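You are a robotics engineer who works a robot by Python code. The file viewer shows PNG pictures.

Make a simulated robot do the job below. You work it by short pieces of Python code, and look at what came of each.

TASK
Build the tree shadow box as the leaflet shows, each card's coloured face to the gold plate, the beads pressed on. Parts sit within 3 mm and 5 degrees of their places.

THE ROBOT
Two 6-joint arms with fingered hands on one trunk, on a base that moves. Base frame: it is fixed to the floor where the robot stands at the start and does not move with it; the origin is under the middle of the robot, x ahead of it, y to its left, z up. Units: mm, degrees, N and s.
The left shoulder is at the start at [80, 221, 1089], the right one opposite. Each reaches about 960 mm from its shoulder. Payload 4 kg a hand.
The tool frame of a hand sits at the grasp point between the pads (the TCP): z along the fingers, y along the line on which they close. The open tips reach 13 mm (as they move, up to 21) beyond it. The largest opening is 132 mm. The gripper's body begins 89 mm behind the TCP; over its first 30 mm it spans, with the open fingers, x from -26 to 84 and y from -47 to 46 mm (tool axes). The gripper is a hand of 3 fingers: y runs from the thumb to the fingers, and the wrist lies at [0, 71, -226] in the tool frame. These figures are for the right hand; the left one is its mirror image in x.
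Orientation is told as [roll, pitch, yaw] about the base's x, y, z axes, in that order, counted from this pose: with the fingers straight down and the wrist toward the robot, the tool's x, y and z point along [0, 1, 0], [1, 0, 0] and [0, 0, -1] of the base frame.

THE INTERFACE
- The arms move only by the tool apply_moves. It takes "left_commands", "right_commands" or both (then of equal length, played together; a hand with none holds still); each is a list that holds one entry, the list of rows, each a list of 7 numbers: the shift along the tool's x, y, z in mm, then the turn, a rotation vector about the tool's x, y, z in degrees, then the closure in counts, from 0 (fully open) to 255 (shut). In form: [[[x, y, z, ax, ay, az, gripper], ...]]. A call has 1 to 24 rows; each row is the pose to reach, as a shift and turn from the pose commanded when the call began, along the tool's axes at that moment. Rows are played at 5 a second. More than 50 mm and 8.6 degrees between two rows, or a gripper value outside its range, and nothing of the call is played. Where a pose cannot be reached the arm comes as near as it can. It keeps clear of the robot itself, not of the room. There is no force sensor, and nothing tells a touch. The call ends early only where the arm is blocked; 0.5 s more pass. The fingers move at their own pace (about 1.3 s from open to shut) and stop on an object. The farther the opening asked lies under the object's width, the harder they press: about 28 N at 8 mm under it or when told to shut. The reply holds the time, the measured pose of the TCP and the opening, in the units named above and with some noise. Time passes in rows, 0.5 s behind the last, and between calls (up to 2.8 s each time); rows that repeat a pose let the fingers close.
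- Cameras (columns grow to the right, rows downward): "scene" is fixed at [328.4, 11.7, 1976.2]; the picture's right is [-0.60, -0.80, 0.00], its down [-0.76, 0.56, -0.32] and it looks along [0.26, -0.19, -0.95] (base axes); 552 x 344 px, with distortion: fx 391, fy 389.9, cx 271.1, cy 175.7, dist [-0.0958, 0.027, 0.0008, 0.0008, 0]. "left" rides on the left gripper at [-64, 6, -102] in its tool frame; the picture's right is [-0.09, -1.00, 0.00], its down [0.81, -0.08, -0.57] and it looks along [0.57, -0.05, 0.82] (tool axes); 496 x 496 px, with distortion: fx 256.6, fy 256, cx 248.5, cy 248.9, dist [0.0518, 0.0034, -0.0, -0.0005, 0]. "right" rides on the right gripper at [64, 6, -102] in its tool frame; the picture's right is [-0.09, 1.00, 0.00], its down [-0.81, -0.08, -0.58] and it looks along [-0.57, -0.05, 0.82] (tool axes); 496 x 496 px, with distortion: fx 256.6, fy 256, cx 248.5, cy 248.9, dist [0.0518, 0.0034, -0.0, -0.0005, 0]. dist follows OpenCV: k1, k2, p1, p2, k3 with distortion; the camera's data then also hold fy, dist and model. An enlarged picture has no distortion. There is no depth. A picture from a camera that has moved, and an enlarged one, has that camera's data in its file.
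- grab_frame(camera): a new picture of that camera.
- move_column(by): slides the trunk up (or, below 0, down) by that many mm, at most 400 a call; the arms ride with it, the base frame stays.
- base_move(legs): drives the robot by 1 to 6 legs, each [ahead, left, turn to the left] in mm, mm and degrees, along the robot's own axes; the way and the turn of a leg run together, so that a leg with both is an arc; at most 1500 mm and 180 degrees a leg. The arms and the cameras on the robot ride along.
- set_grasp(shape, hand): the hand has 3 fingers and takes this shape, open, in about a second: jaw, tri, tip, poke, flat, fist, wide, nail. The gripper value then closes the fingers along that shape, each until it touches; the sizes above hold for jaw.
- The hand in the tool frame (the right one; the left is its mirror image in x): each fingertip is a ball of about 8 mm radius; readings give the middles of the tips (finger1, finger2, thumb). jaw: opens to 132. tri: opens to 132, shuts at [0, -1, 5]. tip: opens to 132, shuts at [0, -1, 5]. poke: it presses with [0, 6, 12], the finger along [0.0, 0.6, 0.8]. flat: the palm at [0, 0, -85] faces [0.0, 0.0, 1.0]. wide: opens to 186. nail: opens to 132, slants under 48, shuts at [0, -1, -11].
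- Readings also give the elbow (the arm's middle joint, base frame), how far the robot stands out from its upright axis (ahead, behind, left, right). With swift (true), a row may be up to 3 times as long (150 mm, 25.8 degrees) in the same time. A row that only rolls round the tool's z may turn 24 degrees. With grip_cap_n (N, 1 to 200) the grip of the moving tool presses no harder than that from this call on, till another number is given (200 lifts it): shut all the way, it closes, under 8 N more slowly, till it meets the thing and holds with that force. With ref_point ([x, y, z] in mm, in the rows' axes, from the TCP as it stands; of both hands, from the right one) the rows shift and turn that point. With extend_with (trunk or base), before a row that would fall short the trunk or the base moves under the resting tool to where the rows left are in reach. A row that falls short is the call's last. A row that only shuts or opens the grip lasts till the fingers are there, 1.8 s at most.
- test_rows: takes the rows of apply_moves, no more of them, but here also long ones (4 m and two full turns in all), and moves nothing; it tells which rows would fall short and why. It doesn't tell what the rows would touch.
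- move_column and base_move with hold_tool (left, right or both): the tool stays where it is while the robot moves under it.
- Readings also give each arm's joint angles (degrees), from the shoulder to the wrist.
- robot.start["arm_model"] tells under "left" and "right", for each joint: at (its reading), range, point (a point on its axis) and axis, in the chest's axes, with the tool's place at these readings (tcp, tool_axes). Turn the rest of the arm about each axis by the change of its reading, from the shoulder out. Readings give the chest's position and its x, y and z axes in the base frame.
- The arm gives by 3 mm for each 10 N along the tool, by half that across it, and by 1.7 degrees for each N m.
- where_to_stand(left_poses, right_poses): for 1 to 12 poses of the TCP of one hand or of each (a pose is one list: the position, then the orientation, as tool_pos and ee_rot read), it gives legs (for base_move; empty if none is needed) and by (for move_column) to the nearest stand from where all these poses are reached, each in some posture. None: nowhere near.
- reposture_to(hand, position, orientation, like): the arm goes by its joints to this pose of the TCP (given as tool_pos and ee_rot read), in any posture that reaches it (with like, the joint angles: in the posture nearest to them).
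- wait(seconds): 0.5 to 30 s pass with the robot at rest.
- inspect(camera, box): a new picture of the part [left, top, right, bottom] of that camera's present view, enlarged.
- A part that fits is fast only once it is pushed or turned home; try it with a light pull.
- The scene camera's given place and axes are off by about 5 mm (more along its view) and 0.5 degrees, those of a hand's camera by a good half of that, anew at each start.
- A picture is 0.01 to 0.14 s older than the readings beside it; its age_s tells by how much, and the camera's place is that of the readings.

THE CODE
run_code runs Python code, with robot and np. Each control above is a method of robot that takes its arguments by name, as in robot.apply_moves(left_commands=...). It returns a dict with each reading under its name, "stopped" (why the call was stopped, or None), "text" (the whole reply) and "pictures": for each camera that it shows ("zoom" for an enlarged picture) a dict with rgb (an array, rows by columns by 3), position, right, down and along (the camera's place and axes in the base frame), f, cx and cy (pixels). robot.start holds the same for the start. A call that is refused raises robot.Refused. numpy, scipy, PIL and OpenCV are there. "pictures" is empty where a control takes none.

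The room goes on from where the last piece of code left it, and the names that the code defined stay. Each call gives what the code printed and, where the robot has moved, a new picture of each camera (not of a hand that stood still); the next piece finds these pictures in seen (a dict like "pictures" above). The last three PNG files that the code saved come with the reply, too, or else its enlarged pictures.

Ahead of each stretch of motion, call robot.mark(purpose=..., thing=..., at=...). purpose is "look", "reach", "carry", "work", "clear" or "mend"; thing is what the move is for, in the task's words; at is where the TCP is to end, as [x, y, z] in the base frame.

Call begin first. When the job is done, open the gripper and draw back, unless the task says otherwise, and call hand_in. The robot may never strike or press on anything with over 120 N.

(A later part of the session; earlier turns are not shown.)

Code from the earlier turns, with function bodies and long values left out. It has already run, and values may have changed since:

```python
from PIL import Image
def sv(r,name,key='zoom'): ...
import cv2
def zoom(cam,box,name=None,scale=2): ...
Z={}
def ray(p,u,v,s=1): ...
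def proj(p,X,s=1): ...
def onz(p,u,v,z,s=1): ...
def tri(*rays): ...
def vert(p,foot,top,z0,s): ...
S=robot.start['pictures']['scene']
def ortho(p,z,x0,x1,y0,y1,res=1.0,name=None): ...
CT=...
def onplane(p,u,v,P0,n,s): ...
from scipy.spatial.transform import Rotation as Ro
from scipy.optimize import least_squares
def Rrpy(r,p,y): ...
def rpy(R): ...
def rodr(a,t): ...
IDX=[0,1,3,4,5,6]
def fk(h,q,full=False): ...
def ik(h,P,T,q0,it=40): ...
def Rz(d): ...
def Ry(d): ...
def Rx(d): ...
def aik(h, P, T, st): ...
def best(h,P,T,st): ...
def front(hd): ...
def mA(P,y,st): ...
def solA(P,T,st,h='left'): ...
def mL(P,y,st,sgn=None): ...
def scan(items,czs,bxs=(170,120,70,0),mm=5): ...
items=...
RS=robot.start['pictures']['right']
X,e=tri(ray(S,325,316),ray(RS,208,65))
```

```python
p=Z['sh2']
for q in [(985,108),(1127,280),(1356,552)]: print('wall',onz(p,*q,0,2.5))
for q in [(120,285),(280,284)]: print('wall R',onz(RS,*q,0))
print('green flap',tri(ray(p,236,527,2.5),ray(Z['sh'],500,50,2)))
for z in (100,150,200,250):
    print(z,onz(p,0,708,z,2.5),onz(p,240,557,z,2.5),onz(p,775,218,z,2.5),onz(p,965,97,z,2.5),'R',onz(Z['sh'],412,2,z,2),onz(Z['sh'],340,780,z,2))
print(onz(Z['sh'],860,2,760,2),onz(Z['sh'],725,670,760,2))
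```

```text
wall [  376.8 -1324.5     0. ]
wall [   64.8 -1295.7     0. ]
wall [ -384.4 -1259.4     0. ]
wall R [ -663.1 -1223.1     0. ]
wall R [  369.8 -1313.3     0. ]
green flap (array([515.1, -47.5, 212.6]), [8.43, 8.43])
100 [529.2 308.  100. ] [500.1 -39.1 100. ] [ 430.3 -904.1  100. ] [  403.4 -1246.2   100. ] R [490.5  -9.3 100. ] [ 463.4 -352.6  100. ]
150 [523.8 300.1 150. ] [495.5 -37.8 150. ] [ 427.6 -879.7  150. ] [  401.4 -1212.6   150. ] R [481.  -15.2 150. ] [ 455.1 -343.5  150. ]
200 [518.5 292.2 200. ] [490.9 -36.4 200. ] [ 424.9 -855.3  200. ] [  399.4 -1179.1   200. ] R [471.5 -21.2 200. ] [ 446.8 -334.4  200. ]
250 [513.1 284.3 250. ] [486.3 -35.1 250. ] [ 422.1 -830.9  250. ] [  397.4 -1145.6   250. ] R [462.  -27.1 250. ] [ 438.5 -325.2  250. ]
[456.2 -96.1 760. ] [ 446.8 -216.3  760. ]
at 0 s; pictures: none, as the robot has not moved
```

```python
import time, pickle
from scipy.interpolate import PchipInterpolator
ST=dict(robot.start); GR=0; LOG=[]
def upd(r,show=True):
    global ST
    for k,v in r.items():
        if k not in('pictures','text'): ST[k]=v
    LOG.append({k:v for k,v in ST.items() if k not in('pictures','text','arm_model')})
    if show: print('t',ST['time'],'stop',r.get('stopped'),'P',ST['left_tool_pos'],'R',ST['left_ee_rot'],'op',ST['left_opening'],'q',ST['left_joint angles'],'base',ST['robot x, y, heading'],'chest',ST['chest position'])
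    return r
def cur(): return np.array(ST['left_tool_pos'],float),Rrpy(*ST['left_ee_rot'])
def stand():
    c=ST['chest position']; return (c[0],c[1],ST['robot x, y, heading'][2],c[2])
def plan(wps,step=42,astep=7.8,start=None,ease=True,n=None):
    # wps: list of (P,R,grip); smooth path through them, returns list of (P,R,g)
    P0,Rr=start if start is not None else cur()
    Ps=[P0]+[np.array(w[0],float) for w in wps]; Rs=[Rr]+[w[1] for w in wps]; Gs=[GR]+[w[2] for w in wps]
    d=[max(np.linalg.norm(Ps[i+1]-Ps[i])/step,np.degrees(np.linalg.norm(Ro.from_matrix(Rs[i].T@Rs[i+1]).as_rotvec()))/astep,1e-3) for i in range(len(wps))]
    s=np.r_[0,np.cumsum(d)]
    fP=PchipInterpolator(s,np.array(Ps))
    from scipy.spatial.transform import Slerp
    fR=Slerp(s,Ro.from_matrix(np.array(Rs)))
    ss=np.linspace(0,s[-1],400); PP=fP(ss); RR=fR(ss)
    ds=np.maximum(np.linalg.norm(np.diff(PP,axis=0),axis=1)/step,np.degrees((RR[:-1].inv()*RR[1:]).magnitude())/astep)+1e-9
    L=np.r_[0,np.cumsum(ds)]
    N=n or max(1,int(np.ceil(L[-1]+(1.2 if ease else 0))))
    w=np.ones(N)
    if ease and N>=3: w[0]=.5; w[-1]=.35
    if ease and N>=5: w[-2]=.8
    while (w/w.sum()*L[-1]).max()>1.06: N+=1; w=np.insert(w,1,1.)
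    t=np.interp(np.cumsum(w)/w.sum()*L[-1],L,ss); t[-1]=s[-1]
    return [(fP(x),fR(min(x,s[-1])).as_matrix(),float(np.interp(x,s,Gs))) for x in t]
def torows(path,start=None):
    P0,Rr=start if start is not None else cur()
    return [[*map(float,Rr.T@(P-P0)),*map(float,np.degrees(Ro.from_matrix(Rr.T@R).as_rotvec())),int(round(g))] for P,R,g in path]
def check(path,st=None,v=False):
    st=st or stand(); ms=[]
    for P,R,g in path:
        m,q,e=solA(P,R,st); ms.append(m)
        if v: print(np.round(P),np.round(rpy(R)),round(m),None if q is None else q[IDX].round(),None if e is None else e.round())
    return round(min(ms),1)
def run(path,**kw):
    global GR
    st=cur(); i=0
    nch=int(np.ceil(len(path)/24)); sz=int(np.ceil(len(path)/nch))
    while i<len(path):
        ch=path[i:i+sz]; r=upd(robot.apply_moves(left_commands=[torows(ch,st)],**kw)); GR=ch[-1][2]
        st=(ch[-1][0],ch[-1][1]); i+=sz
        if r['stopped']: print(r['text']); break
    return r
P,R=cur()
path=plan([([335,625,560],R,165)]); print(check(path,v=True))
print(robot.test_rows(left_commands=[torows(path)])['text'])
```

```text
[427. 603. 547.] [ 21. -19.  -4.] 10 [  41.   11.   92.  -28. -105.  -41.] [162. 294. 728.]
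[388. 612. 553.] [ 21. -19.  -4.] 10 [  46.    8.   97.  -29. -105.  -46.] [142. 286. 722.]
[349. 622. 558.] [ 21. -19.  -4.] 11 [  51.    5.  101.  -28. -104.  -51.] [125. 278. 718.]
[335. 625. 560.] [ 21. -19.  -4.] 11 [  53.    4.  103.  -28. -104.  -53.] [120. 275. 717.]
9.8
every row is in reach
left fingertips at the last pose, as now bent (base frame): [[407.0, 610.0, 576.0], [405.0, 633.0, 584.0], [265.0, 630.0, 531.0]]
at 0 s; pictures: scene
```

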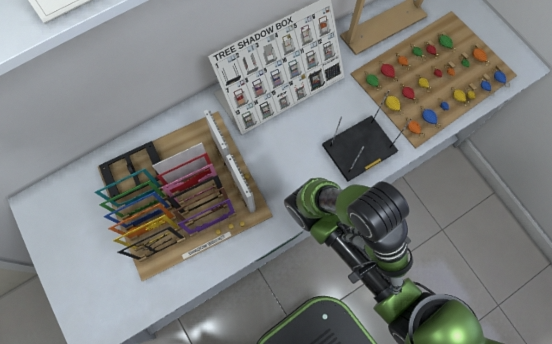

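```python
HD=-4.7
def stn(bx0,by,cz): return (bx0+0.08*by,by,HD,cz)
S1=stn(140,-500,1488)
P1=Rz(HD)@np.array([335,625,0])+[S1[0],S1[1],960]; R1=Rz(HD)@R
WN=np.array([659.4,-120.7,955]); WF=np.array([816.8,-147.1,955])
path=plan([([560,10,1015],Rrpy(10,-9,-52),165),(WN+[0,0,65],Rrpy(0,0,-99.5),165)],start=(P1,R1))
print(check(path,S1,v=True))
S1b=stn(140,-500,1540)
for z in (930,1000,1100,1180): print(z,solA([*WN[:2],z],Rrpy(0,0,-99.5),S1b)[:2])
S2=stn(110,-860,1540)
for z in (940,1000,1100,1180): print(z,solA([566,-446,z],Rrpy(0,0,-95.6),S2)[:2])
```

```text
[490.  90. 966.] [ 21. -18. -12.] 11 [  52.    5.  103.  -29. -104.  -57.] [ 244. -234. 1118.]
[501.  79. 979.] [ 19. -16. -19.] 10 [  50.    6.  104.  -30. -105.  -64.] [ 249. -232. 1119.]
[513.  66. 990.] [ 18. -14. -26.] 9 [  48.    7.  105.  -31. -106.  -71.] [ 255. -229. 1120.]
[ 525.   52. 1000.] [ 16. -13. -33.] 9 [  46.    8.  106.  -32. -106.  -78.] [ 262. -227. 1122.]
[ 537.   37. 1008.] [ 14. -11. -40.] 8 [  44.    9.  106.  -33. -107.  -84.] [ 270. -226. 1124.]
[ 550.   22. 1013.] [ 12. -10. -47.] 8 [  41.   10.  106.  -33. -107.  -90.] [ 278. -225. 1126.]
[ 564.    6. 1015.] [ 10.  -8. -54.] 9 [  38.   11.  106.  -34. -106.  -96.] [ 286. -226. 1127.]
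[ 578.  -12. 1017.] [  9.  -7. -61.] 11 [  35.   11.  105.  -35. -104. -100.] [ 290. -230. 1128.]
[ 592.  -30. 1018.] [  7.  -5. -69.] 12 [  32.   12.  105.  -35. -103. -105.] [ 296. -235. 1128.]
[ 608.  -51. 1019.] [  6.  -3. -76.] 14 [  28.   12.  104.  -36. -101. -109.] [ 302. -240. 1130.]
[ 623.  -72. 1019.] [  4.  -2. -83.] 15 [  24.   13.  103.  -37. -100. -113.] [ 309. -245. 1131.]
[ 640.  -94. 1020.] [  2.  -1. -91.] 17 [  21.   14.  102.  -37.  -98. -117.] [ 318. -251. 1133.]
[ 653. -112. 1020.] [  1.  -0. -97.] 18 [  18.   15.  100.  -37.  -97. -120.] [ 325. -256. 1136.]
[ 659. -121. 1020.] [  0.   0. -99.] 19 [  17.   15.   99.  -37.  -96. -122.] [ 328. -258. 1137.]
8.2
930 (np.float64(37.27489767774681), array([  16.6,   12.6,    0. ,   79.1,  -37.9,  -77.7, -107.8]))
1000 (np.float64(28.058795988300133), array([  16.6,   12.8,    0. ,   90.4,  -37. ,  -86.9, -114.9]))
1100 (np.float64(15.52603665888283), array([  16.6,   16.8,    0. ,  102.2,  -37.5,  -99.5, -124.4]))
1180 (np.float64(6.072415298258534), array([  16.6,   22.6,    0. ,  108.4,  -39.4, -108.9, -132.1]))
940 (np.float64(35.85074865066966), array([  21.8,    9.2,    0. ,   85.2,  -37.3,  -79.1, -110.5]))
1000 (np.float64(27.95635837621448), array([  21.8,    9.7,    0. ,   94.6,  -36.6,  -87. , -116.4]))
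1100 (np.float64(15.192875754556809), array([  21.8,   13.9,    0. ,  106.3,  -37.2,  -99.8, -126. ]))
1180 (np.float64(5.433868792672129), array([  21.8,   20.1,    0. ,  112.5,  -39.2, -109.6, -133.9]))
at 0 s; pictures: none, as the robot has not moved
```

```python
robot.mark(purpose='reach',thing='side wall',at=[659,-121,1020])
P,R=cur()
r=run(plan([([335,625,560],R,165)])); print(r['text'])
r=upd(robot.move_column(by=400)); print(r['text'])
```

```text
t 2.4 stop None P [335.2, 622.1, 558.8] R [21.3, -19.4, -3.6] op 46.1 q [52.6, 4.2, 0.0, 102.9, -28.3, -103.6, -53.0] base [1.9, -0.9, 0.0] chest [2.0, 0.6, 1088.2]
time: 2.4
left_tool_pos: [335.2, 622.1, 558.8]
left_ee_rot: [21.3, -19.4, -3.6]
left_opening: 46.1
left_shape: jaw
left_fingertips: [[-12.1, 31.0, 5.4], [11.9, 31.3, 5.1], [0.3, -31.8, 3.8]]
left_joint angles: [52.6, 4.2, 0.0, 102.9, -28.3, -103.6, -53.0]
left_elbow: [121.0, 271.2, 718.0]
right_tool_pos: [267.4, -209.5, 1139.6]
right_ee_rot: [0.0, 0.2, 0.0]
right_opening: 131.8
right_shape: jaw
right_fingertips: [[11.4, 73.9, 4.6], [-11.8, 73.8, 4.9], [0.3, -74.9, 3.9]]
right_joint angles: [-2.3, 77.2, 0.0, 129.3, -1.6, 113.6, 1.2]
right_elbow: [454.5, -207.7, 1044.0]
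left joints allow a turn about the tool's z of: [110.0, -30.0]
trunk travel left (down, up): [-341.0, 499.0]
robot x, y, heading: [1.9, -0.9, 0.0]
stands out: [526.0, 290.0, 645.0, 295.0]
chest position: [2.0, 0.6, 1088.2]
chest axes: [[1.0, 0.0, -0.0022], [0.0, 1.0, -0.0007], [0.0022, 0.0007, 1.0]]
t 8.2 stop None P [335.9, 622.4, 958.5] R [21.3, -19.4, -3.6] op 46.9 q [52.6, 4.1, 0.0, 103.1, -28.3, -103.6, -53.1] base [1.9, -0.9, 0.0] chest [2.8, 1.2, 1487.3]
time: 8.2
left_tool_pos: [335.9, 622.4, 958.5]
left_ee_rot: [21.3, -19.4, -3.6]
left_opening: 46.9
left_shape: jaw
left_fingertips: [[-12.1, 31.0, 5.4], [11.9, 31.3, 5.1], [0.3, -31.8, 3.8]]
left_joint angles: [52.6, 4.1, 0.0, 103.1, -28.3, -103.6, -53.1]
left_elbow: [121.4, 271.5, 1118.5]
right_tool_pos: [267.0, -209.0, 1538.6]
right_ee_rot: [0.0, 0.2, 0.0]
right_opening: 131.8
right_shape: jaw
right_fingertips: [[11.4, 73.9, 4.6], [-11.8, 73.8, 4.9], [0.3, -74.9, 3.9]]
right_joint angles: [-2.3, 77.0, 0.0, 129.5, -1.6, 113.4, 1.2]
right_elbow: [455.0, -206.6, 1441.8]
trunk travel left (down, up): [-741.0, 99.0]
robot x, y, heading: [1.9, -0.9, 0.0]
stands out: [527.0, 290.0, 645.0, 294.0]
chest position: [2.8, 1.2, 1487.3]
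chest axes: [[1.0, 0.0, -0.0023], [0.0, 1.0, -0.0007], [0.0023, 0.0007, 1.0]]
at 8 s; pictures: scene, right, left
```

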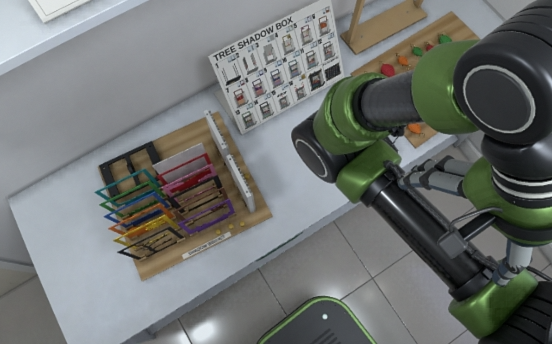

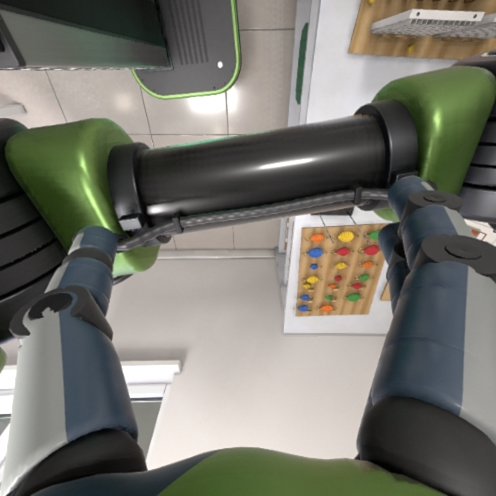

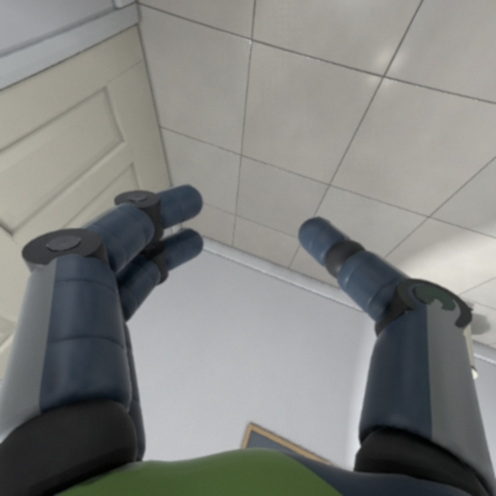

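```python
Z['rw']=zoom('right',[385,0,468,60],'a.png',2.5)
def goto_stand(bx0,by,hd=HD):
    x,y,h=ST['robot x, y, heading']; d=Rz(h).T@np.array([bx0+0.08*by-x,by-y,0])
    dh=hd-h
    if abs(dh)<0.6: dh=0
    return upd(robot.base_move(legs=[[float(d[0]),float(d[1]),float(dh)]]))
r=goto_stand(140,-500); print(r['text'])
```

```text
t 11.7 stop None P [462.2, 96.4, 959.2] R [21.4, -19.5, -8.0] op 46.9 q [52.6, 4.2, 0.0, 103.1, -28.3, -103.7, -53.1] base [79.3, -500.7, -4.5] chest [83.2, -498.6, 1488.8]
time: 11.7
left_tool_pos: [462.2, 96.4, 959.2]
left_ee_rot: [21.4, -19.5, -8.0]
left_opening: 46.9
left_shape: jaw
left_fingertips: [[-12.1, 31.0, 5.4], [11.9, 31.3, 5.1], [0.3, -31.8, 3.8]]
left_joint angles: [52.6, 4.2, 0.0, 103.1, -28.3, -103.7, -53.1]
left_elbow: [221.3, -236.0, 1116.8]
right_tool_pos: [330.8, -729.2, 1539.2]
right_ee_rot: [0.0, 0.0, -4.3]
right_opening: 131.8
right_shape: jaw
right_fingertips: [[11.4, 73.9, 4.6], [-11.8, 73.8, 4.9], [0.3, -74.9, 3.9]]
right_joint angles: [-2.3, 77.2, 0.0, 129.4, -1.6, 113.4, 1.2]
right_elbow: [517.9, -740.4, 1443.8]
trunk travel left (down, up): [-741.0, 99.0]
robot x, y, heading: [79.3, -500.7, -4.5]
stands out: [527.0, 290.0, 645.0, 295.0]
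chest position: [83.2, -498.6, 1488.8]
chest axes: [[0.9971, -0.0757, -0.0024], [0.0757, 0.9971, 0.0], [0.0024, -0.0002, 1.0]]
at 12 s; pictures: scene, right, left, a.png
```

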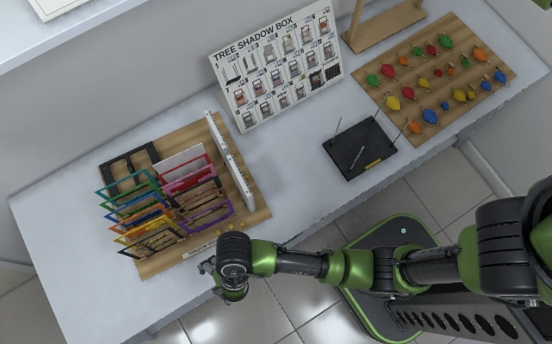

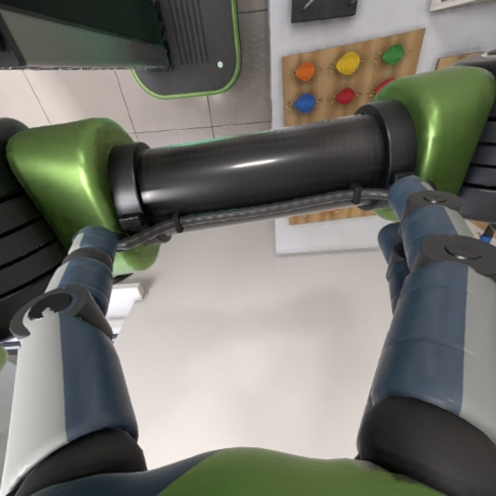

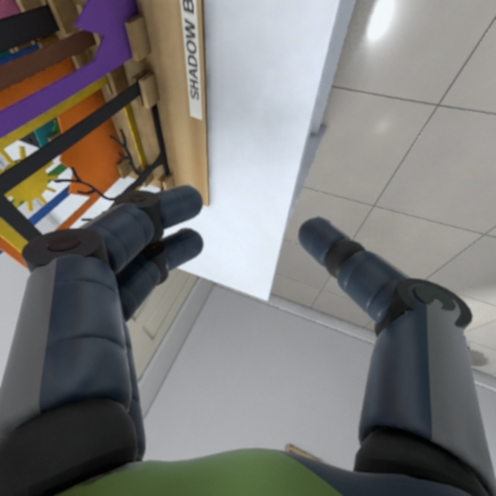

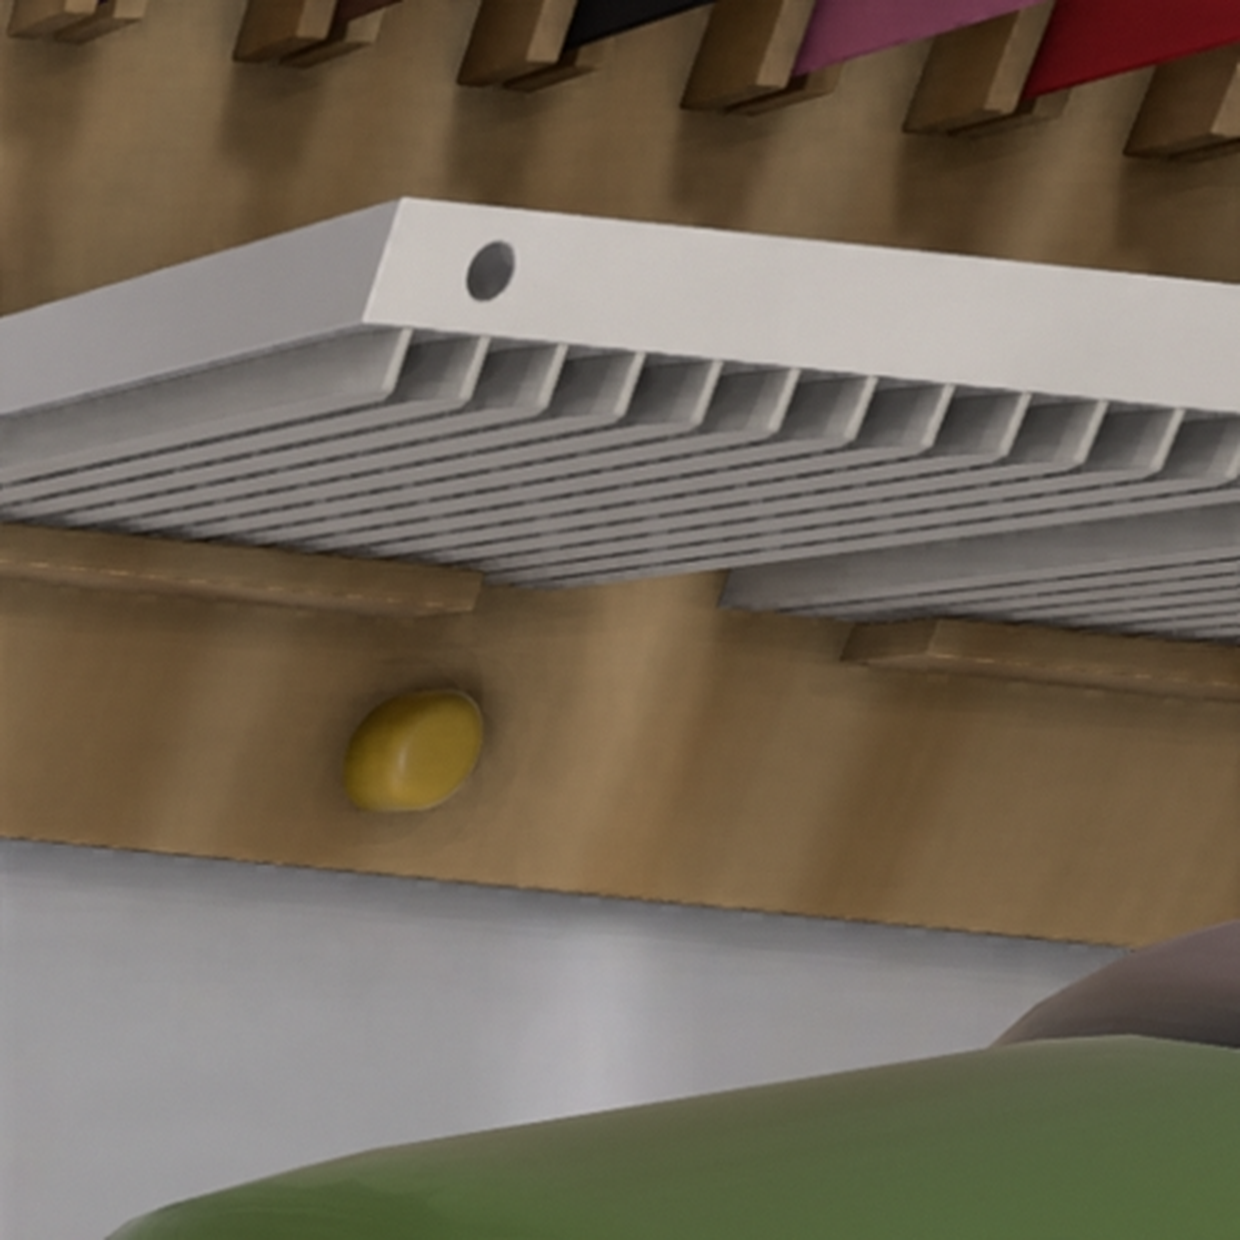

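```python
PICS={}; OBS=[]; LM={}
CAL={'scene':np.zeros(6),'left':np.zeros(6),'right':np.zeros(6)}
def corr(p,cal=None):
    c=(cal or CAL)[p['cam']]; M=np.array([p['right'],p['down'],p['along']],float).T
    u,_,vt=np.linalg.svd(M); M=u@vt
    M2=M@Ro.from_rotvec(np.radians(c[3:])).as_matrix()
    q=dict(p); q['position']=np.array(p['position'])+M@c[:3]; q['right'],q['down'],q['along']=M2.T
    return q
for k in Z: Z[k]['cam']='right' if k in('rb','sh','rw') else 'scene'; Z[k]['shot']=k if Z[k]['cam']!='scene' else 's'
def snap(cam,X,size=None):
    g=robot.grab_frame(camera=cam)['pictures'][cam]; g['cam']=cam
    return g
def zoomat(g,X,w=None):
    cam=g['cam']; uv=proj(corr(g),X)[0]; H,Wd=g['rgb'].shape[:2]
    w=w or (92 if cam=='scene' else 83); h=w*H/Wd
    if not(-3<uv[0]<Wd+3 and -3<uv[1]<H+3): return None
    l=float(np.clip(uv[0]-w/2,0,Wd-w)); t=float(np.clip(uv[1]-h/2,0,H-h))
    p=robot.inspect(camera=cam,box=[int(round(l)),int(round(t)),int(round(l+w)),int(round(t+h))])['pictures']['zoom']
    p['cam']=cam; p['shot']='s' if cam=='scene' else len(LOG); p['tcp']=cur()
    return p
TILES=[]
def tiles(items,name='a.png',half=40,sc=4,cols=4,gain=True):
    # items: list of (label,pic,X)
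    global TILES; TILES=[]; ims=[]; n=2*half*sc
    for i,(lab,p,X) in enumerate(items):
        uv=proj(corr(p),X)[0]; o=uv-(n/2)/sc
        M=np.array([[1/sc,0,o[0]],[0,1/sc,o[1]]])
        im=cv2.warpAffine(p['rgb'],M,(n,n),flags=cv2.INTER_CUBIC|cv2.WARP_INVERSE_MAP)
        if gain:
            lo,hi=np.percentile(im[im.sum(2)>0] if (im.sum(2)>0).any() else im,[0.5,99.8]); im=np.clip((im.astype(float)-lo)/max(hi-lo,40)*235+10,0,255).astype(np.uint8)
        c=n//2
        for a,b in (((c-14,c),(c-5,c)),((c+5,c),(c+14,c)),((c,c-14),(c,c-5)),((c,c+5),(c,c+14))): cv2.line(im,a,b,(255,0,0),1)
        cv2.putText(im,f'{i}:{lab}',(3,14),0,.5,(0,255,255),1); cv2.rectangle(im,(0,0),(n-1,n-1),(0,0,0),1)
        ims.append(im); TILES.append((lab,p,o,sc,n,cols))
    while len(ims)%cols: ims.append(np.zeros_like(ims[0]))
    Image.fromarray(np.vstack([np.hstack(ims[i:i+cols]) for i in range(0,len(ims),cols)])).save(name)
def tuv(x,y):
    n,cols=TILES[0][4],TILES[0][5]; i=int(y//n)*cols+int(x//n); lab,p,o,sc,_,_=TILES[i]
    return lab,p,o+np.array([x%n,y%n])/sc
def click(*pts):
    for x,y in pts:
        lab,p,uv=tuv(x,y); OBS.append((lab,p,uv))
def sobs(lab,key,u,v,s,z):
    uv=(np.array([u,v])+.5)/s-.5; OBS.append((lab,Z[key],uv))
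    if lab not in LM: LM[lab]=onz(Z[key],*uv,z)
def look(cam,labs,**kw):
    g=snap(cam,None); it=[]
    for l in labs:
        if isinstance(l,tuple): l,X=l
        else: X=LM[l]
        p=zoomat(g,X)
        if p is not None: it.append((l,p,X))
    return it
sobs('lab1','c5',1165.5,568,3,763); sobs('lab2','c5',1198.5,640,3,763); sobs('lab3','c5',306,999,3,763)
LM['lab4']=LM['lab3']+LM['lab2']-LM['lab1']; LM['kitFL']=np.array([620,288,763.]); LM['kitFR']=np.array([545,-154,763.])
t0=time.time()
it=look('left',['lab3','lab4','kitFL'])+look('scene',['lab1','lab2','lab3','lab4','kitFL','kitFR'])
tiles(it,half=50,sc=3); print(time.time()-t0)
```

```text
6.807820796966553
at 12 s; pictures: a.png
```

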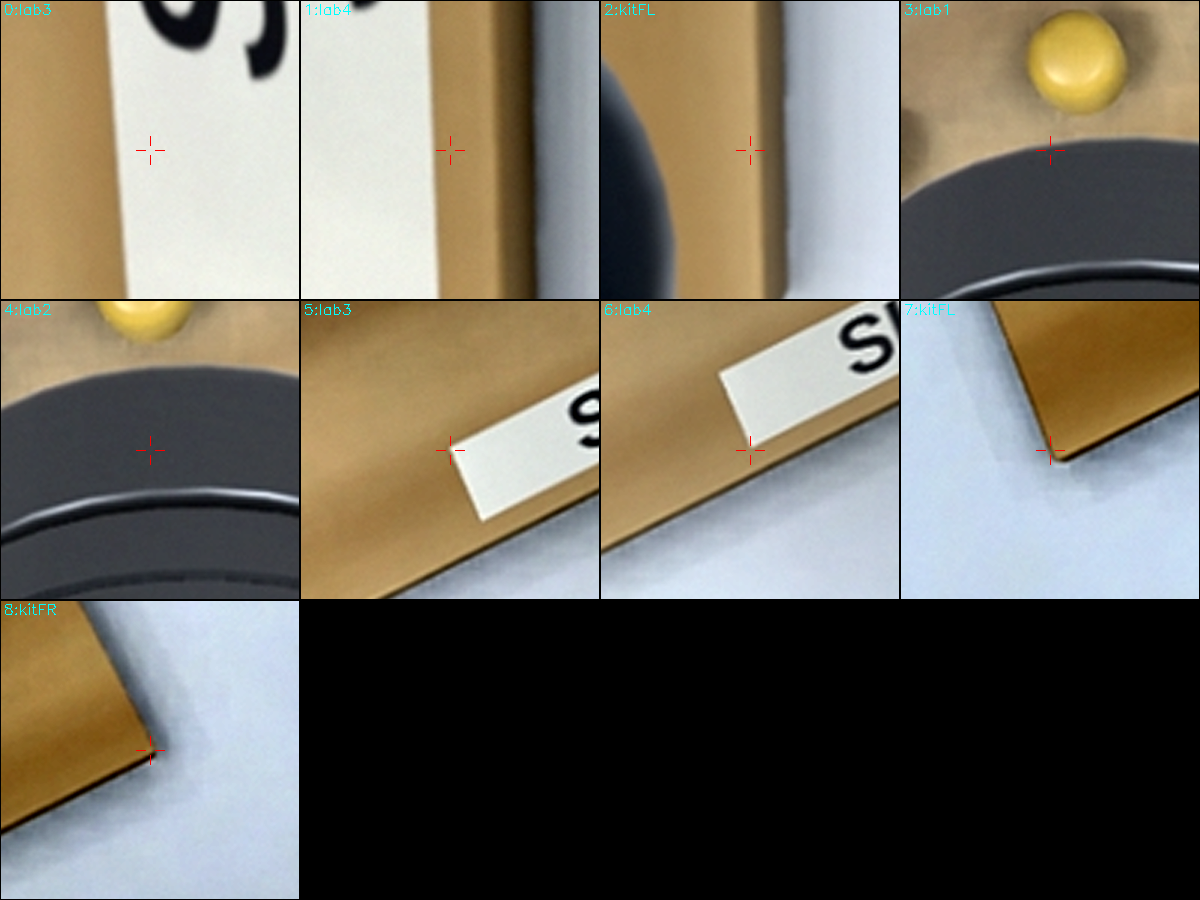

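```python
click((749,447),(1061,458),(155,753))
tiles(it[:3],half=130,sc=2,cols=3)
```

```text
at 12 s; pictures: a.png
```

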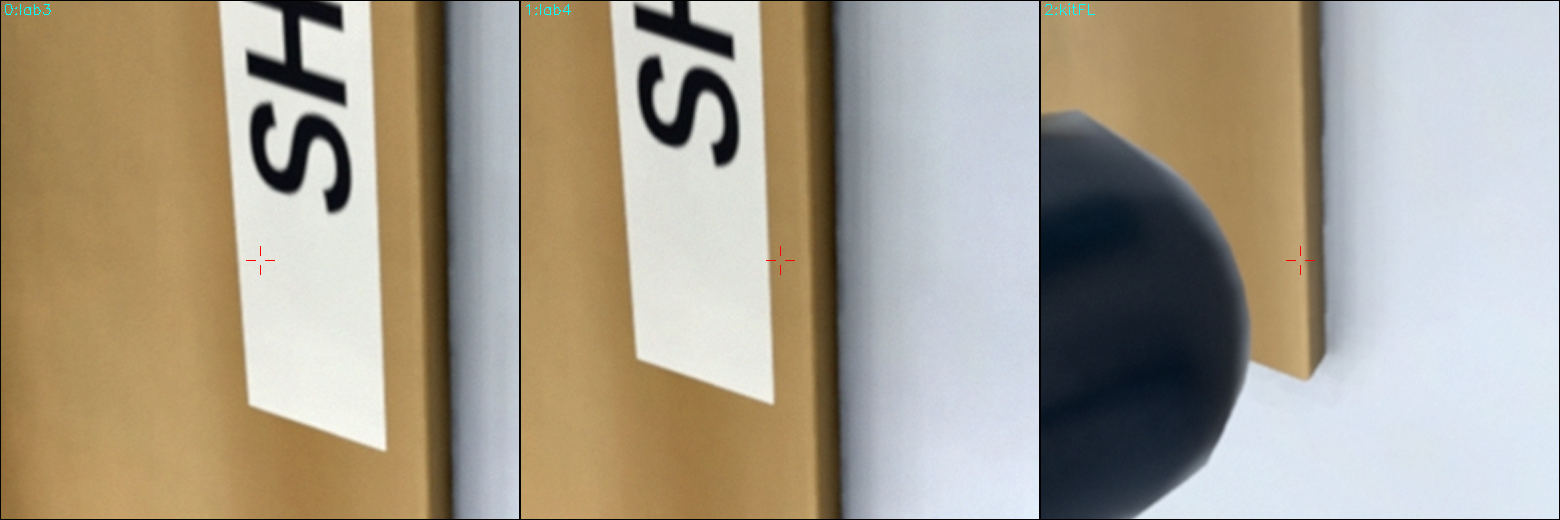

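```python
click((249,405),(774,405),(1309,381))
def triL(lab):
    return tri(*[ray(corr(p),*uv) for l,p,uv in OBS if l==lab])
for l in ('lab3','lab4','kitFL'): print(l,LM[l],triL(l))
path=plan([([545,12,1025],Rrpy(10,-9,-52),165),(WN+[-8,0,75],Rrpy(0,0,-99.5),175)])
print(check(path))
robot.mark(purpose='reach',thing='side wall',at=[651,-121,1030])
r=run(path)
```

```text
lab3 [612.2 144.9 763. ] (array([604.7, 144.9, 784.5]), [3.37, 3.37])
lab4 [598.3 147.5 763. ] (array([591.3, 147.3, 784.3]), [3.64, 3.64])
kitFL [620. 288. 763.] (array([609.1, 283.2, 786.7]), [3.23, 3.23])
7.0
t 15.0 stop None P [651.8, -122.4, 1031.4] R [-0.2, -0.1, -99.4] op 42.3 q [15.8, 17.0, 0.0, 99.3, -37.2, -97.8, -122.4] base [79.3, -500.6, -4.5] chest [85.4, -499.1, 1488.9]
at 15 s; pictures: scene, left
```

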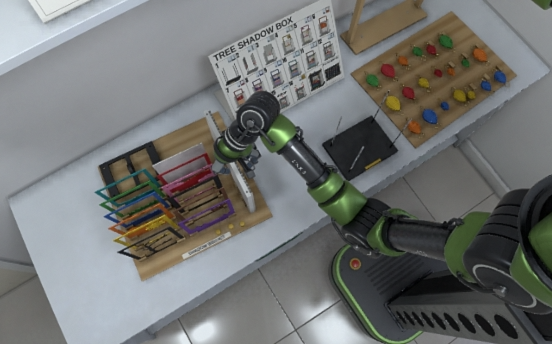

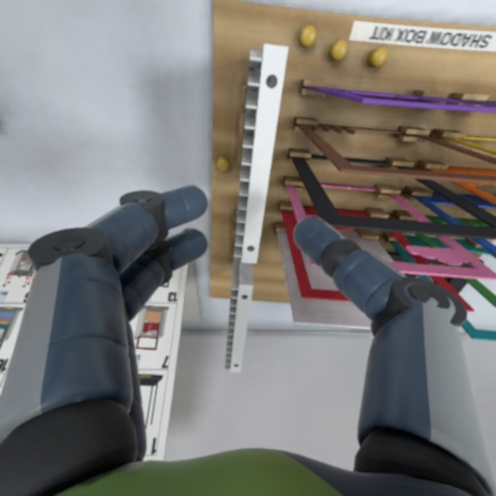

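```python
sobs('wn_b','wn',704,180,3,955); sobs('wn_f','wn',970,702,3,955); sobs('wf_b','wf',636,165,3,955); sobs('wf_f','wf',909,700,3,955)
sobs('wn_c1','wn',976,788,3,955); sobs('wn_c2','wn',1037,760,3,955); sobs('wn_c3','wn',641,128,3,955)
sobs('wf_c3','wf',570,114,3,955); sobs('kitBR','wf',829,114,3,763)
for k,(l,r_) in CT.items():
    sobs(k+'L',l[0],l[1],l[2],3,952); sobs(k+'R',r_[0],r_[1],r_[2],3,952)
it=look('left',['wn_f','wn_b','wf_f','wf_b','wn_c1','lab1','lab2','kitFR','kitBR','purpleR','brownR','frameR'])
tiles(it,half=190,sc=1,cols=4)
```

```text
at 15 s; pictures: a.png
```

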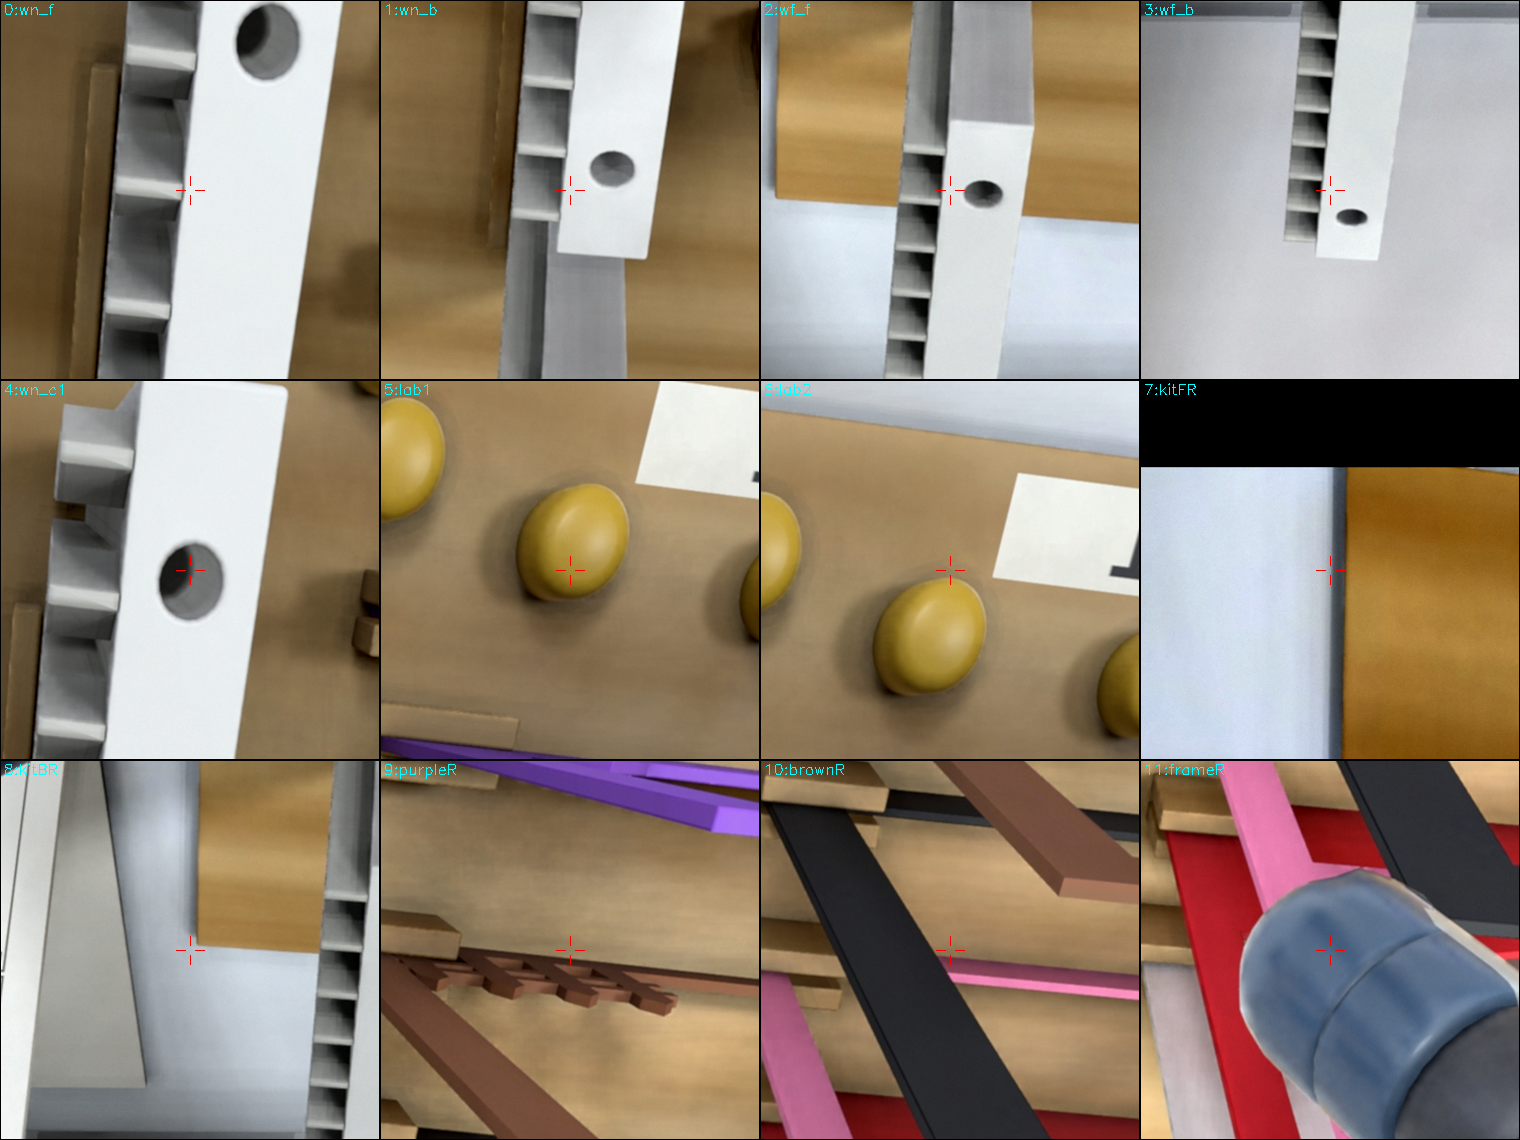

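```python
click((267.5,42),(612,168.5),(983,193.5),(1352,216.5),(288,386),(636,483),(1018,473),(197,945),(714,821),(1061,886))
for p_ in [o[1] for o in OBS]:
    if p_['cam']=='left': p_['stand']=1
sobs('g1','r2',798,720,3,775); sobs('g2','r2',1071,558,3,775); sobs('g3','r2',1092,589,3,775); sobs('g4','r2',820,751,3,775)
sobs('fFL','r2',515,797,3,775); sobs('fFR','r2',1256,359,3,775); sobs('fBL','r2',192,337,3,775); sobs('fBR','r1',832,277,3,775)
sobs('tFL','r2',771,354,3,985); sobs('tFR','r1',1547,209,3,985); sobs('tBL','r1',293,183,3,985)
sobs('lanFL','base',1265,467,2.5,765)
Z['rb']['stand']=0; Z['rw']['stand']=0
for lab,uv in (('g2',(436,326)),('g1',(467,225)),('g3',(420,326)),('g4',(451,225)),('fFR',(437,405)),('lanFL',(314,485))): OBS.append((lab,Z['rb'],(np.array(uv)+.5)/2-.5))
for lab,uv in (('wn_f',(491,271)),('wn_c1',(401,198)),('wn_c2',(363,321))): OBS.append((lab,Z['rw'],(np.array(uv)+.5)/2.5-.5))
it=look('right',['g2','g3','fFR','lanFL','fBR'])
for i in it: i[1]['stand']=1
it+= [('tBR',Z['r4'],np.array([603.5,-619.6,985]))]
tiles(it,half=60,sc=3,cols=4)
```

```text
at 15 s; pictures: a.png
```

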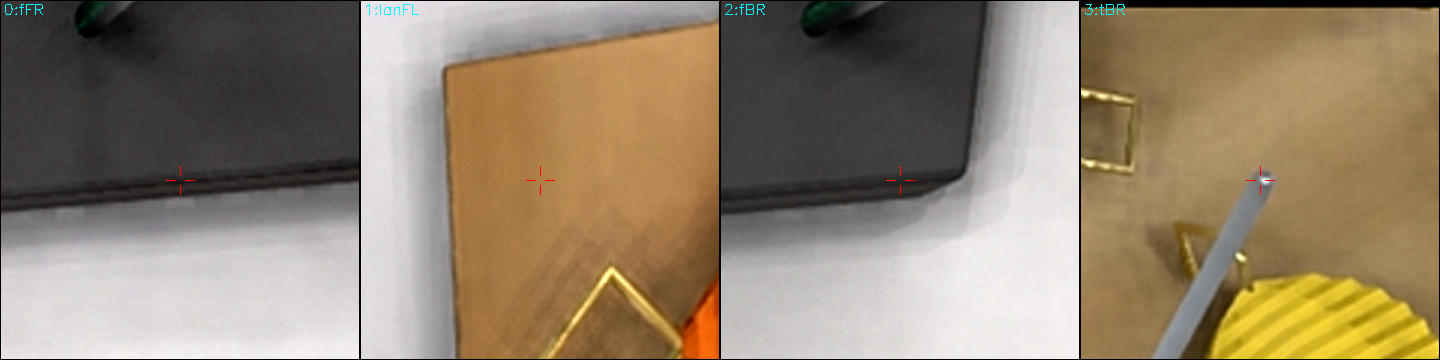

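```python
click((88,22),(446,68),(815,24),(1263,181)); LM['tBR']=np.array([603.5,-619.6,985])
OFF={0:np.zeros(3)}; SHOT={}
def adj(p,cal,off,shot):
    q=corr(p,cal)
    if p['cam']!='scene':
        s=shot.get((p['cam'],p['shot']),np.zeros(6)); o=off.get(p.get('stand',0),np.zeros(3))
        Rr=Rz(o[2])@Ro.from_rotvec(np.radians(s[3:])).as_matrix()
        q['position']=q['position']+s[:3]+[o[0],o[1],0]
        for k in('right','down','along'): q[k]=Rr@q[k]
    return q
CONS=[]  # functions of LM returning residual arrays
def BA(sb=(10,0.3),v=True,ss=(0.4,0.08)):
    global CAL,OFF,SHOT
    labs=sorted({o[0] for o in OBS}); stands=sorted({o[1].get('stand',0) for o in OBS}-{0}); shots=sorted({(o[1]['cam'],o[1]['shot']) for o in OBS if o[1]['cam']!='scene'},key=str)
    cams=['scene','left','right']
    def unpack(x):
        cal={c:x[6*i:6*i+6] for i,c in enumerate(cams)}; k=18
        off={s:x[k+3*i:k+3*i+3] for i,s in enumerate(stands)}; k+=3*len(stands)
        sh={s:x[k+6*i:k+6*i+6] for i,s in enumerate(shots)}; k+=6*len(shots)
        lm={l:x[k+3*i:k+3*i+3] for i,l in enumerate(labs)}
        return cal,off,sh,lm
    x0=np.r_[np.concatenate([CAL[c] for c in cams]),np.concatenate([OFF.get(s,np.zeros(3)) for s in stands]+[[]]),np.concatenate([SHOT.get(s,np.zeros(6)) for s in shots]),np.concatenate([LM[l] for l in labs])]
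    L0={l:LM[l].copy() for l in labs}
    grp={}
    for l,p,uv in OBS: grp.setdefault((p['cam'],p['shot']),[]).append((l,p,uv))
    G=[(g[0][1],[l for l,_,_ in g],np.array([[(uv[0]-p['cx'])/p['f'],(uv[1]-p['cy'])/p['f']] for _,p,uv in g]),np.array([p['f'] for _,p,_ in g])) for g in grp.values()]
    def pix(cal,off,sh,lm):
        out=[]
        for p,ls,xy,f in G:
            q=adj(p,cal,off,sh); X=np.array([lm[l] for l in ls])-q['position']; c=X@np.array([q['right'],q['down'],q['along']]).T
            out.append((c[:,:2]/c[:,2:]-xy)*f[:,None])
        return out
    def f(x):
        cal,off,sh,lm=unpack(x); r=[e.ravel()/1.0 for e in pix(cal,off,sh,lm)]
        r.append(cal['scene']/[5,5,10,.5,.5,.5]); r.append(cal['left']/[3,3,3,.3,.3,.3]); r.append(cal['right']/[3,3,3,.3,.3,.3])
        r+=[off[s]/[sb[0],sb[0],sb[1]] for s in stands]; r+=[sh[s]/np.repeat(ss,3) for s in shots]
        r+=[(lm[l]-L0[l])/200 for l in labs]
        r+=[np.atleast_1d(c(lm)) for c in CONS]
        return np.concatenate(r)
    s=least_squares(f,x0,loss='soft_l1',f_scale=2,x_scale='jac'); cal,off,sh,lm=unpack(s.x)
    CAL=cal; OFF.update(off); SHOT=sh; LM.update(lm)
    sd=np.sqrt(np.diag(np.linalg.pinv(s.jac.T@s.jac)))
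    if v:
        print('cost',round(s.cost,1))
        for i,c in enumerate(cams): print(c,np.round(cal[c],2).tolist(),'sd',np.round(sd[6*i:6*i+6],2).tolist())
        print('off',{k:np.round(o,2).tolist() for k,o in off.items()}); print('shots',{k:np.round(o,2).tolist() for k,o in sh.items()})
        for (p,ls,_,_),e in zip(G,pix(cal,off,sh,lm)):
            bad=[(l,np.round(x,1).tolist()) for l,x in zip(ls,e) if np.linalg.norm(x)>2]
            if bad: print(p['cam'],p['shot'],bad)
def same(names,ax,s): return lambda lm:(lambda a:(a-a.mean())/s)(np.array([lm[n][ax] for n in names]))
CONS=[same(['lab1','lab2','lab3','lab4','kitFL','kitFR','kitBR'],2,.4),same(['wn_b','wn_f','wf_b','wf_f','wn_c1','wn_c2','wn_c3','wf_c3'],2,.2),
 same([k+s for k in CT for s in 'LR'],2,.3),same(['g1','g2','g3','g4','fFL','fFR','fBL','fBR'],2,.3),same(['tFL','tFR','tBL','tBR'],2,.2)]
for n in ('FL','FR','BL','BR'): CONS.append(lambda lm,n=n:(lm['t'+n]-lm['f'+n])[:2]/.4)
CONS.append(lambda lm:(np.linalg.norm(lm['tFL']-lm['tBL'])-np.linalg.norm(lm['wn_f']-lm['wn_b']))/.3)
BA(); print({l:LM[l].round(1).tolist() for l in ('lab1','wn_f','wn_b','wf_f','purpleR','fFL','tFL','lanFL')})
BA(sb=(.5,.03)); print({l:LM[l].round(1).tolist() for l in ('lab1','wn_f','wn_b','wf_f','purpleR','fFL','tFL','lanFL')})
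```

```text
cost 6.3
scene [0.28, 2.17, 4.69, -0.27, -0.03, 0.23] sd [2.88, 3.22, 4.64, 0.15, 0.14, 0.2]
left [0.08, 0.42, -1.31, -0.02, 0.11, 0.11] sd [1.55, 1.52, 2.31, 0.12, 0.18, 0.21]
right [1.09, -1.08, -0.2, 0.08, 0.18, -0.05] sd [2.59, 2.65, 2.55, 0.18, 0.24, 0.17]
off {1: [2.06, -0.78, 0.04]}
shots {('left', 3): [-0.01, 0.03, -0.11, -0.02, 0.02, -0.01], ('left', 4): [-0.0, -0.05, 0.13, -0.01, -0.03, 0.0], ('right', 'rb'): [-0.0, 0.04, -0.03, 0.01, 0.01, 0.01], ('right', 'rw'): [0.01, -0.04, 0.0, -0.02, -0.01, -0.01], ('right', 4): [0.01, 0.02, 0.02, 0.01, -0.01, 0.01]}
{'lab1': [576.0, -11.6, 784.4], 'wn_f': [595.6, -105.4, 974.5], 'wn_b': [698.3, -123.0, 974.5], 'wf_f': [748.7, -131.6, 974.5], 'purpleR': [608.0, -57.6, 973.7], 'fFL': [503.4, -426.4, 794.8], 'tFL': [503.4, -426.4, 1001.3], 'lanFL': [435.5, -666.5, 777.7]}
cost 6.3
scene [0.99, 3.15, 5.12, -0.31, -0.01, 0.33] sd [2.44, 3.02, 4.47, 0.14, 0.13, 0.15]
left [-0.48, 0.59, -1.7, 0.0, 0.09, 0.17] sd [1.34, 1.51, 2.25, 0.12, 0.17, 0.17]
right [-0.08, -1.39, -0.09, 0.12, 0.1, 0.02] sd [2.18, 2.43, 2.42, 0.17, 0.22, 0.14]
off {1: [0.11, 0.0, -0.0]}
shots {('left', 3): [0.01, 0.02, -0.1, -0.02, 0.01, -0.01], ('left', 4): [0.01, -0.04, 0.13, 0.0, -0.02, 0.0], ('right', 'rb'): [-0.03, 0.02, -0.03, 0.01, 0.02, 0.0], ('right', 'rw'): [-0.02, -0.03, -0.01, -0.01, 0.01, -0.01], ('right', 4): [0.05, 0.02, 0.02, 0.01, -0.04, 0.01]}
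{'lab1': [574.1, -11.4, 785.3], 'wn_f': [593.4, -105.1, 975.2], 'wn_b': [696.0, -122.9, 975.2], 'wf_f': [746.3, -131.5, 975.2], 'purpleR': [606.0, -57.4, 974.4], 'fFL': [500.8, -425.4, 795.5], 'tFL': [500.8, -425.4, 1001.9], 'lanFL': [432.4, -664.9, 778.4]}
at 15 s; pictures: none, as the robot has not moved
```

```python
g=snap('left',None); gc=corr(g); P,R=cur()
def totool(p,P,R):
    q=dict(p); q['position']=R.T@(p['position']-P)
    for k in('right','down','along'): q[k]=R.T@p[k]
    return q
gt=totool(gc,P,R); print(totool(g,P,R)['position'],gt['position'],ST['left_fingertips'])
ex=np.array([1.,0,0])
for nm,uv,x in [('thumb tip',(314,236),0),('thumb j2',(343,260),0),('thumb knuckle',(428,298),-12),('thumb under1',(330,275),0),('thumb under2',(372,320),0),('f tip',(188,203),-12),('f j2',(138,198),-22),('f knuckle',(62,243),-24)]:
    print(nm,onplane(gt,*uv,np.array([x,0,0]),ex,1))
d=lambda a,b:round(float(np.linalg.norm(LM[a]-LM[b])),2)
print(d('tFL','tBL'),d('tFR','tBR'),d('tFL','tFR'),d('tBL','tBR'),d('wn_f','wn_b'),d('wn_c1','wn_c2'),d('wn_c1','wn_c3'),d('whiteL','whiteR'))
q=adj(Z['rw'],CAL,OFF,SHOT); e=(LM['wn_b']-LM['wn_f']);e/=np.linalg.norm(e); n=np.array([-e[1],e[0],0]); m=(LM['wn_b']+LM['wn_f'])/2
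print(m,np.degrees(np.arctan2(e[1],e[0])))
for uv in [(385,395),(330,412),(280,430),(200,443),(100,462),(0,480)]:
    X=onplane(q,*uv,m-12.1*n,n,2.5)-m; print(uv,round(X@e,1),round(X[2],1))
print(vert(corr(Z['c5']),(1546,241),(1495,0),785,3))
Image.fromarray(g['rgb']).resize((992,992),Image.LANCZOS).save('a.png')
```

```text
[ -65.5    4.6 -100.1] [ -66.     5.1 -101.8] [[-11.7, 30.0, 4.8], [11.9, 28.8, 4.6], [0.0, -29.9, 4.1]]
thumb tip [  0.  -34.4   8.3]
thumb j2 [  0.  -43.4 -10.5]
thumb knuckle [-12.  -55.8 -43.9]
thumb under1 [  0.  -34.5 -21.6]
thumb under2 [  0.  -42.8 -43.8]
f tip [-12.   28.4   9.4]
f j2 [-22.   42.6 -10.7]
f knuckle [-24.   49.4 -45.2]
104.1 104.33 164.68 164.74 104.08 11.54 131.74 149.69
[ 644.7 -114.   975.2] -9.812293059429233
(385, 395) -58.9 -2.7
(330, 412) -56.9 -21.2
(280, 430) -54.0 -41.2
(200, 443) -55.9 -60.9
(100, 462) -57.1 -89.9
(0, 480) -59.0 -120.4
(array([581.2, -97.3, 785. ]), array([581. , -97.6, 948.8]), [0.35, 0.35])
at 15 s; pictures: a.png
```

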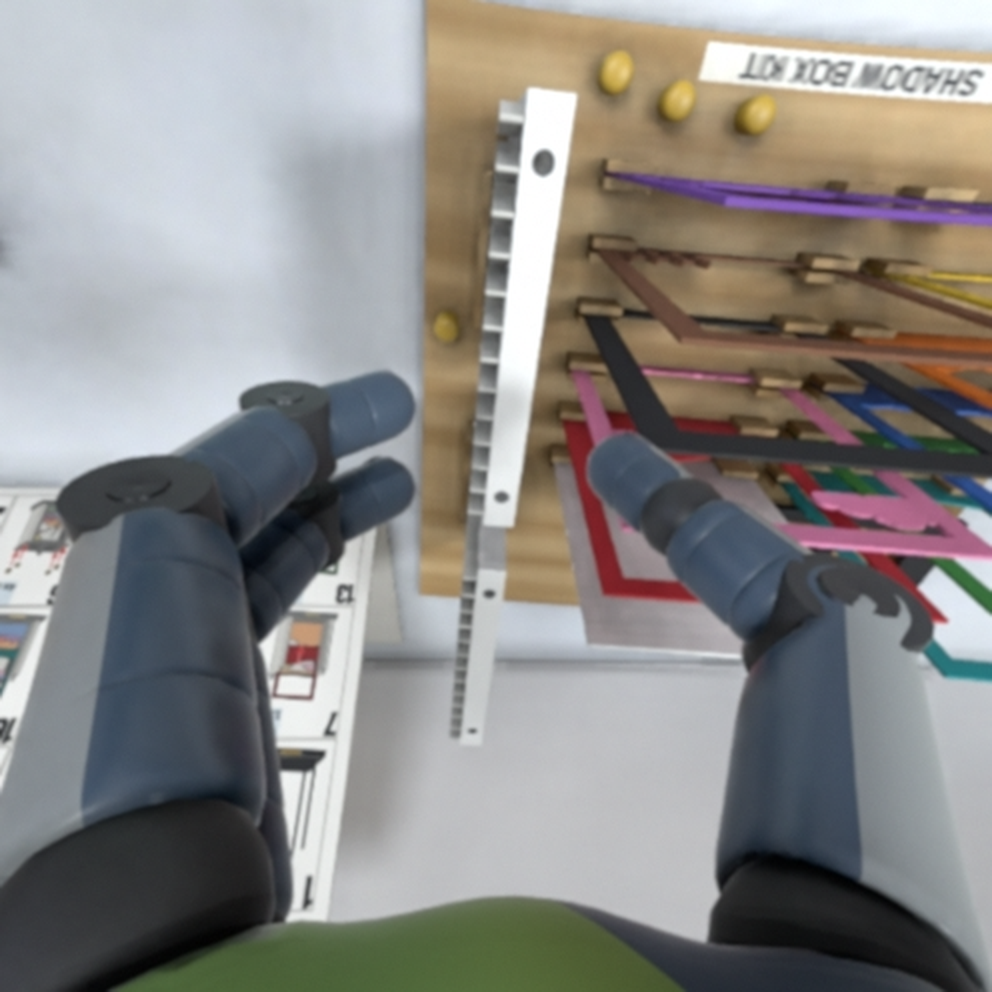

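```python
for p_ in [robot.start['pictures']['left']]: print(Rrpy(*robot.start['left_ee_rot']).T@(p_['position']-robot.start['left_tool_pos']))
for l,p_,uv in OBS:
    if p_['cam']=='left' and l in('lab3','wn_f'): print(totool(p_,*p_['tcp'])['position'],np.round(totool(p_,*p_['tcp'])['along'],4).tolist())
GW=m-3.1*n; yw=np.degrees(np.arctan2(e[1],e[0]))-90
r=run(plan([([GW[0],GW[1],996],Rrpy(0,0,yw),182)],step=25))
def lookL(labs,stand=1,**kw):
    it=look('left',labs)
    for i in it: i[1]['stand']=stand
    return it
it=lookL(['wn_f','wn_b','wf_f','wf_b','wn_c1','lab1','lab2','kitBR','purpleR','brownR','frameR','whiteR'])
tiles(it,half=64,sc=3,cols=4)
print(totool(it[0][1],*cur())['position'])
```

```text
[ -64.6    5.7 -100.4]
[ -62.4    6.2 -101.3] [0.5729, -0.0539, 0.8179]
[ -65.5    4.6 -100.1] [0.5716, -0.0523, 0.8189]
t 16.2 stop None P [643.6, -115.8, 997.1] R [0.2, 0.1, -99.8] op 38.2 q [16.7, 14.2, 0.0, 97.0, -36.7, -92.6, -120.1] base [79.3, -500.6, -4.5] chest [85.3, -499.1, 1488.9]
[-65.3   5.1 -99.3]
at 16 s; pictures: scene, left, a.png
```

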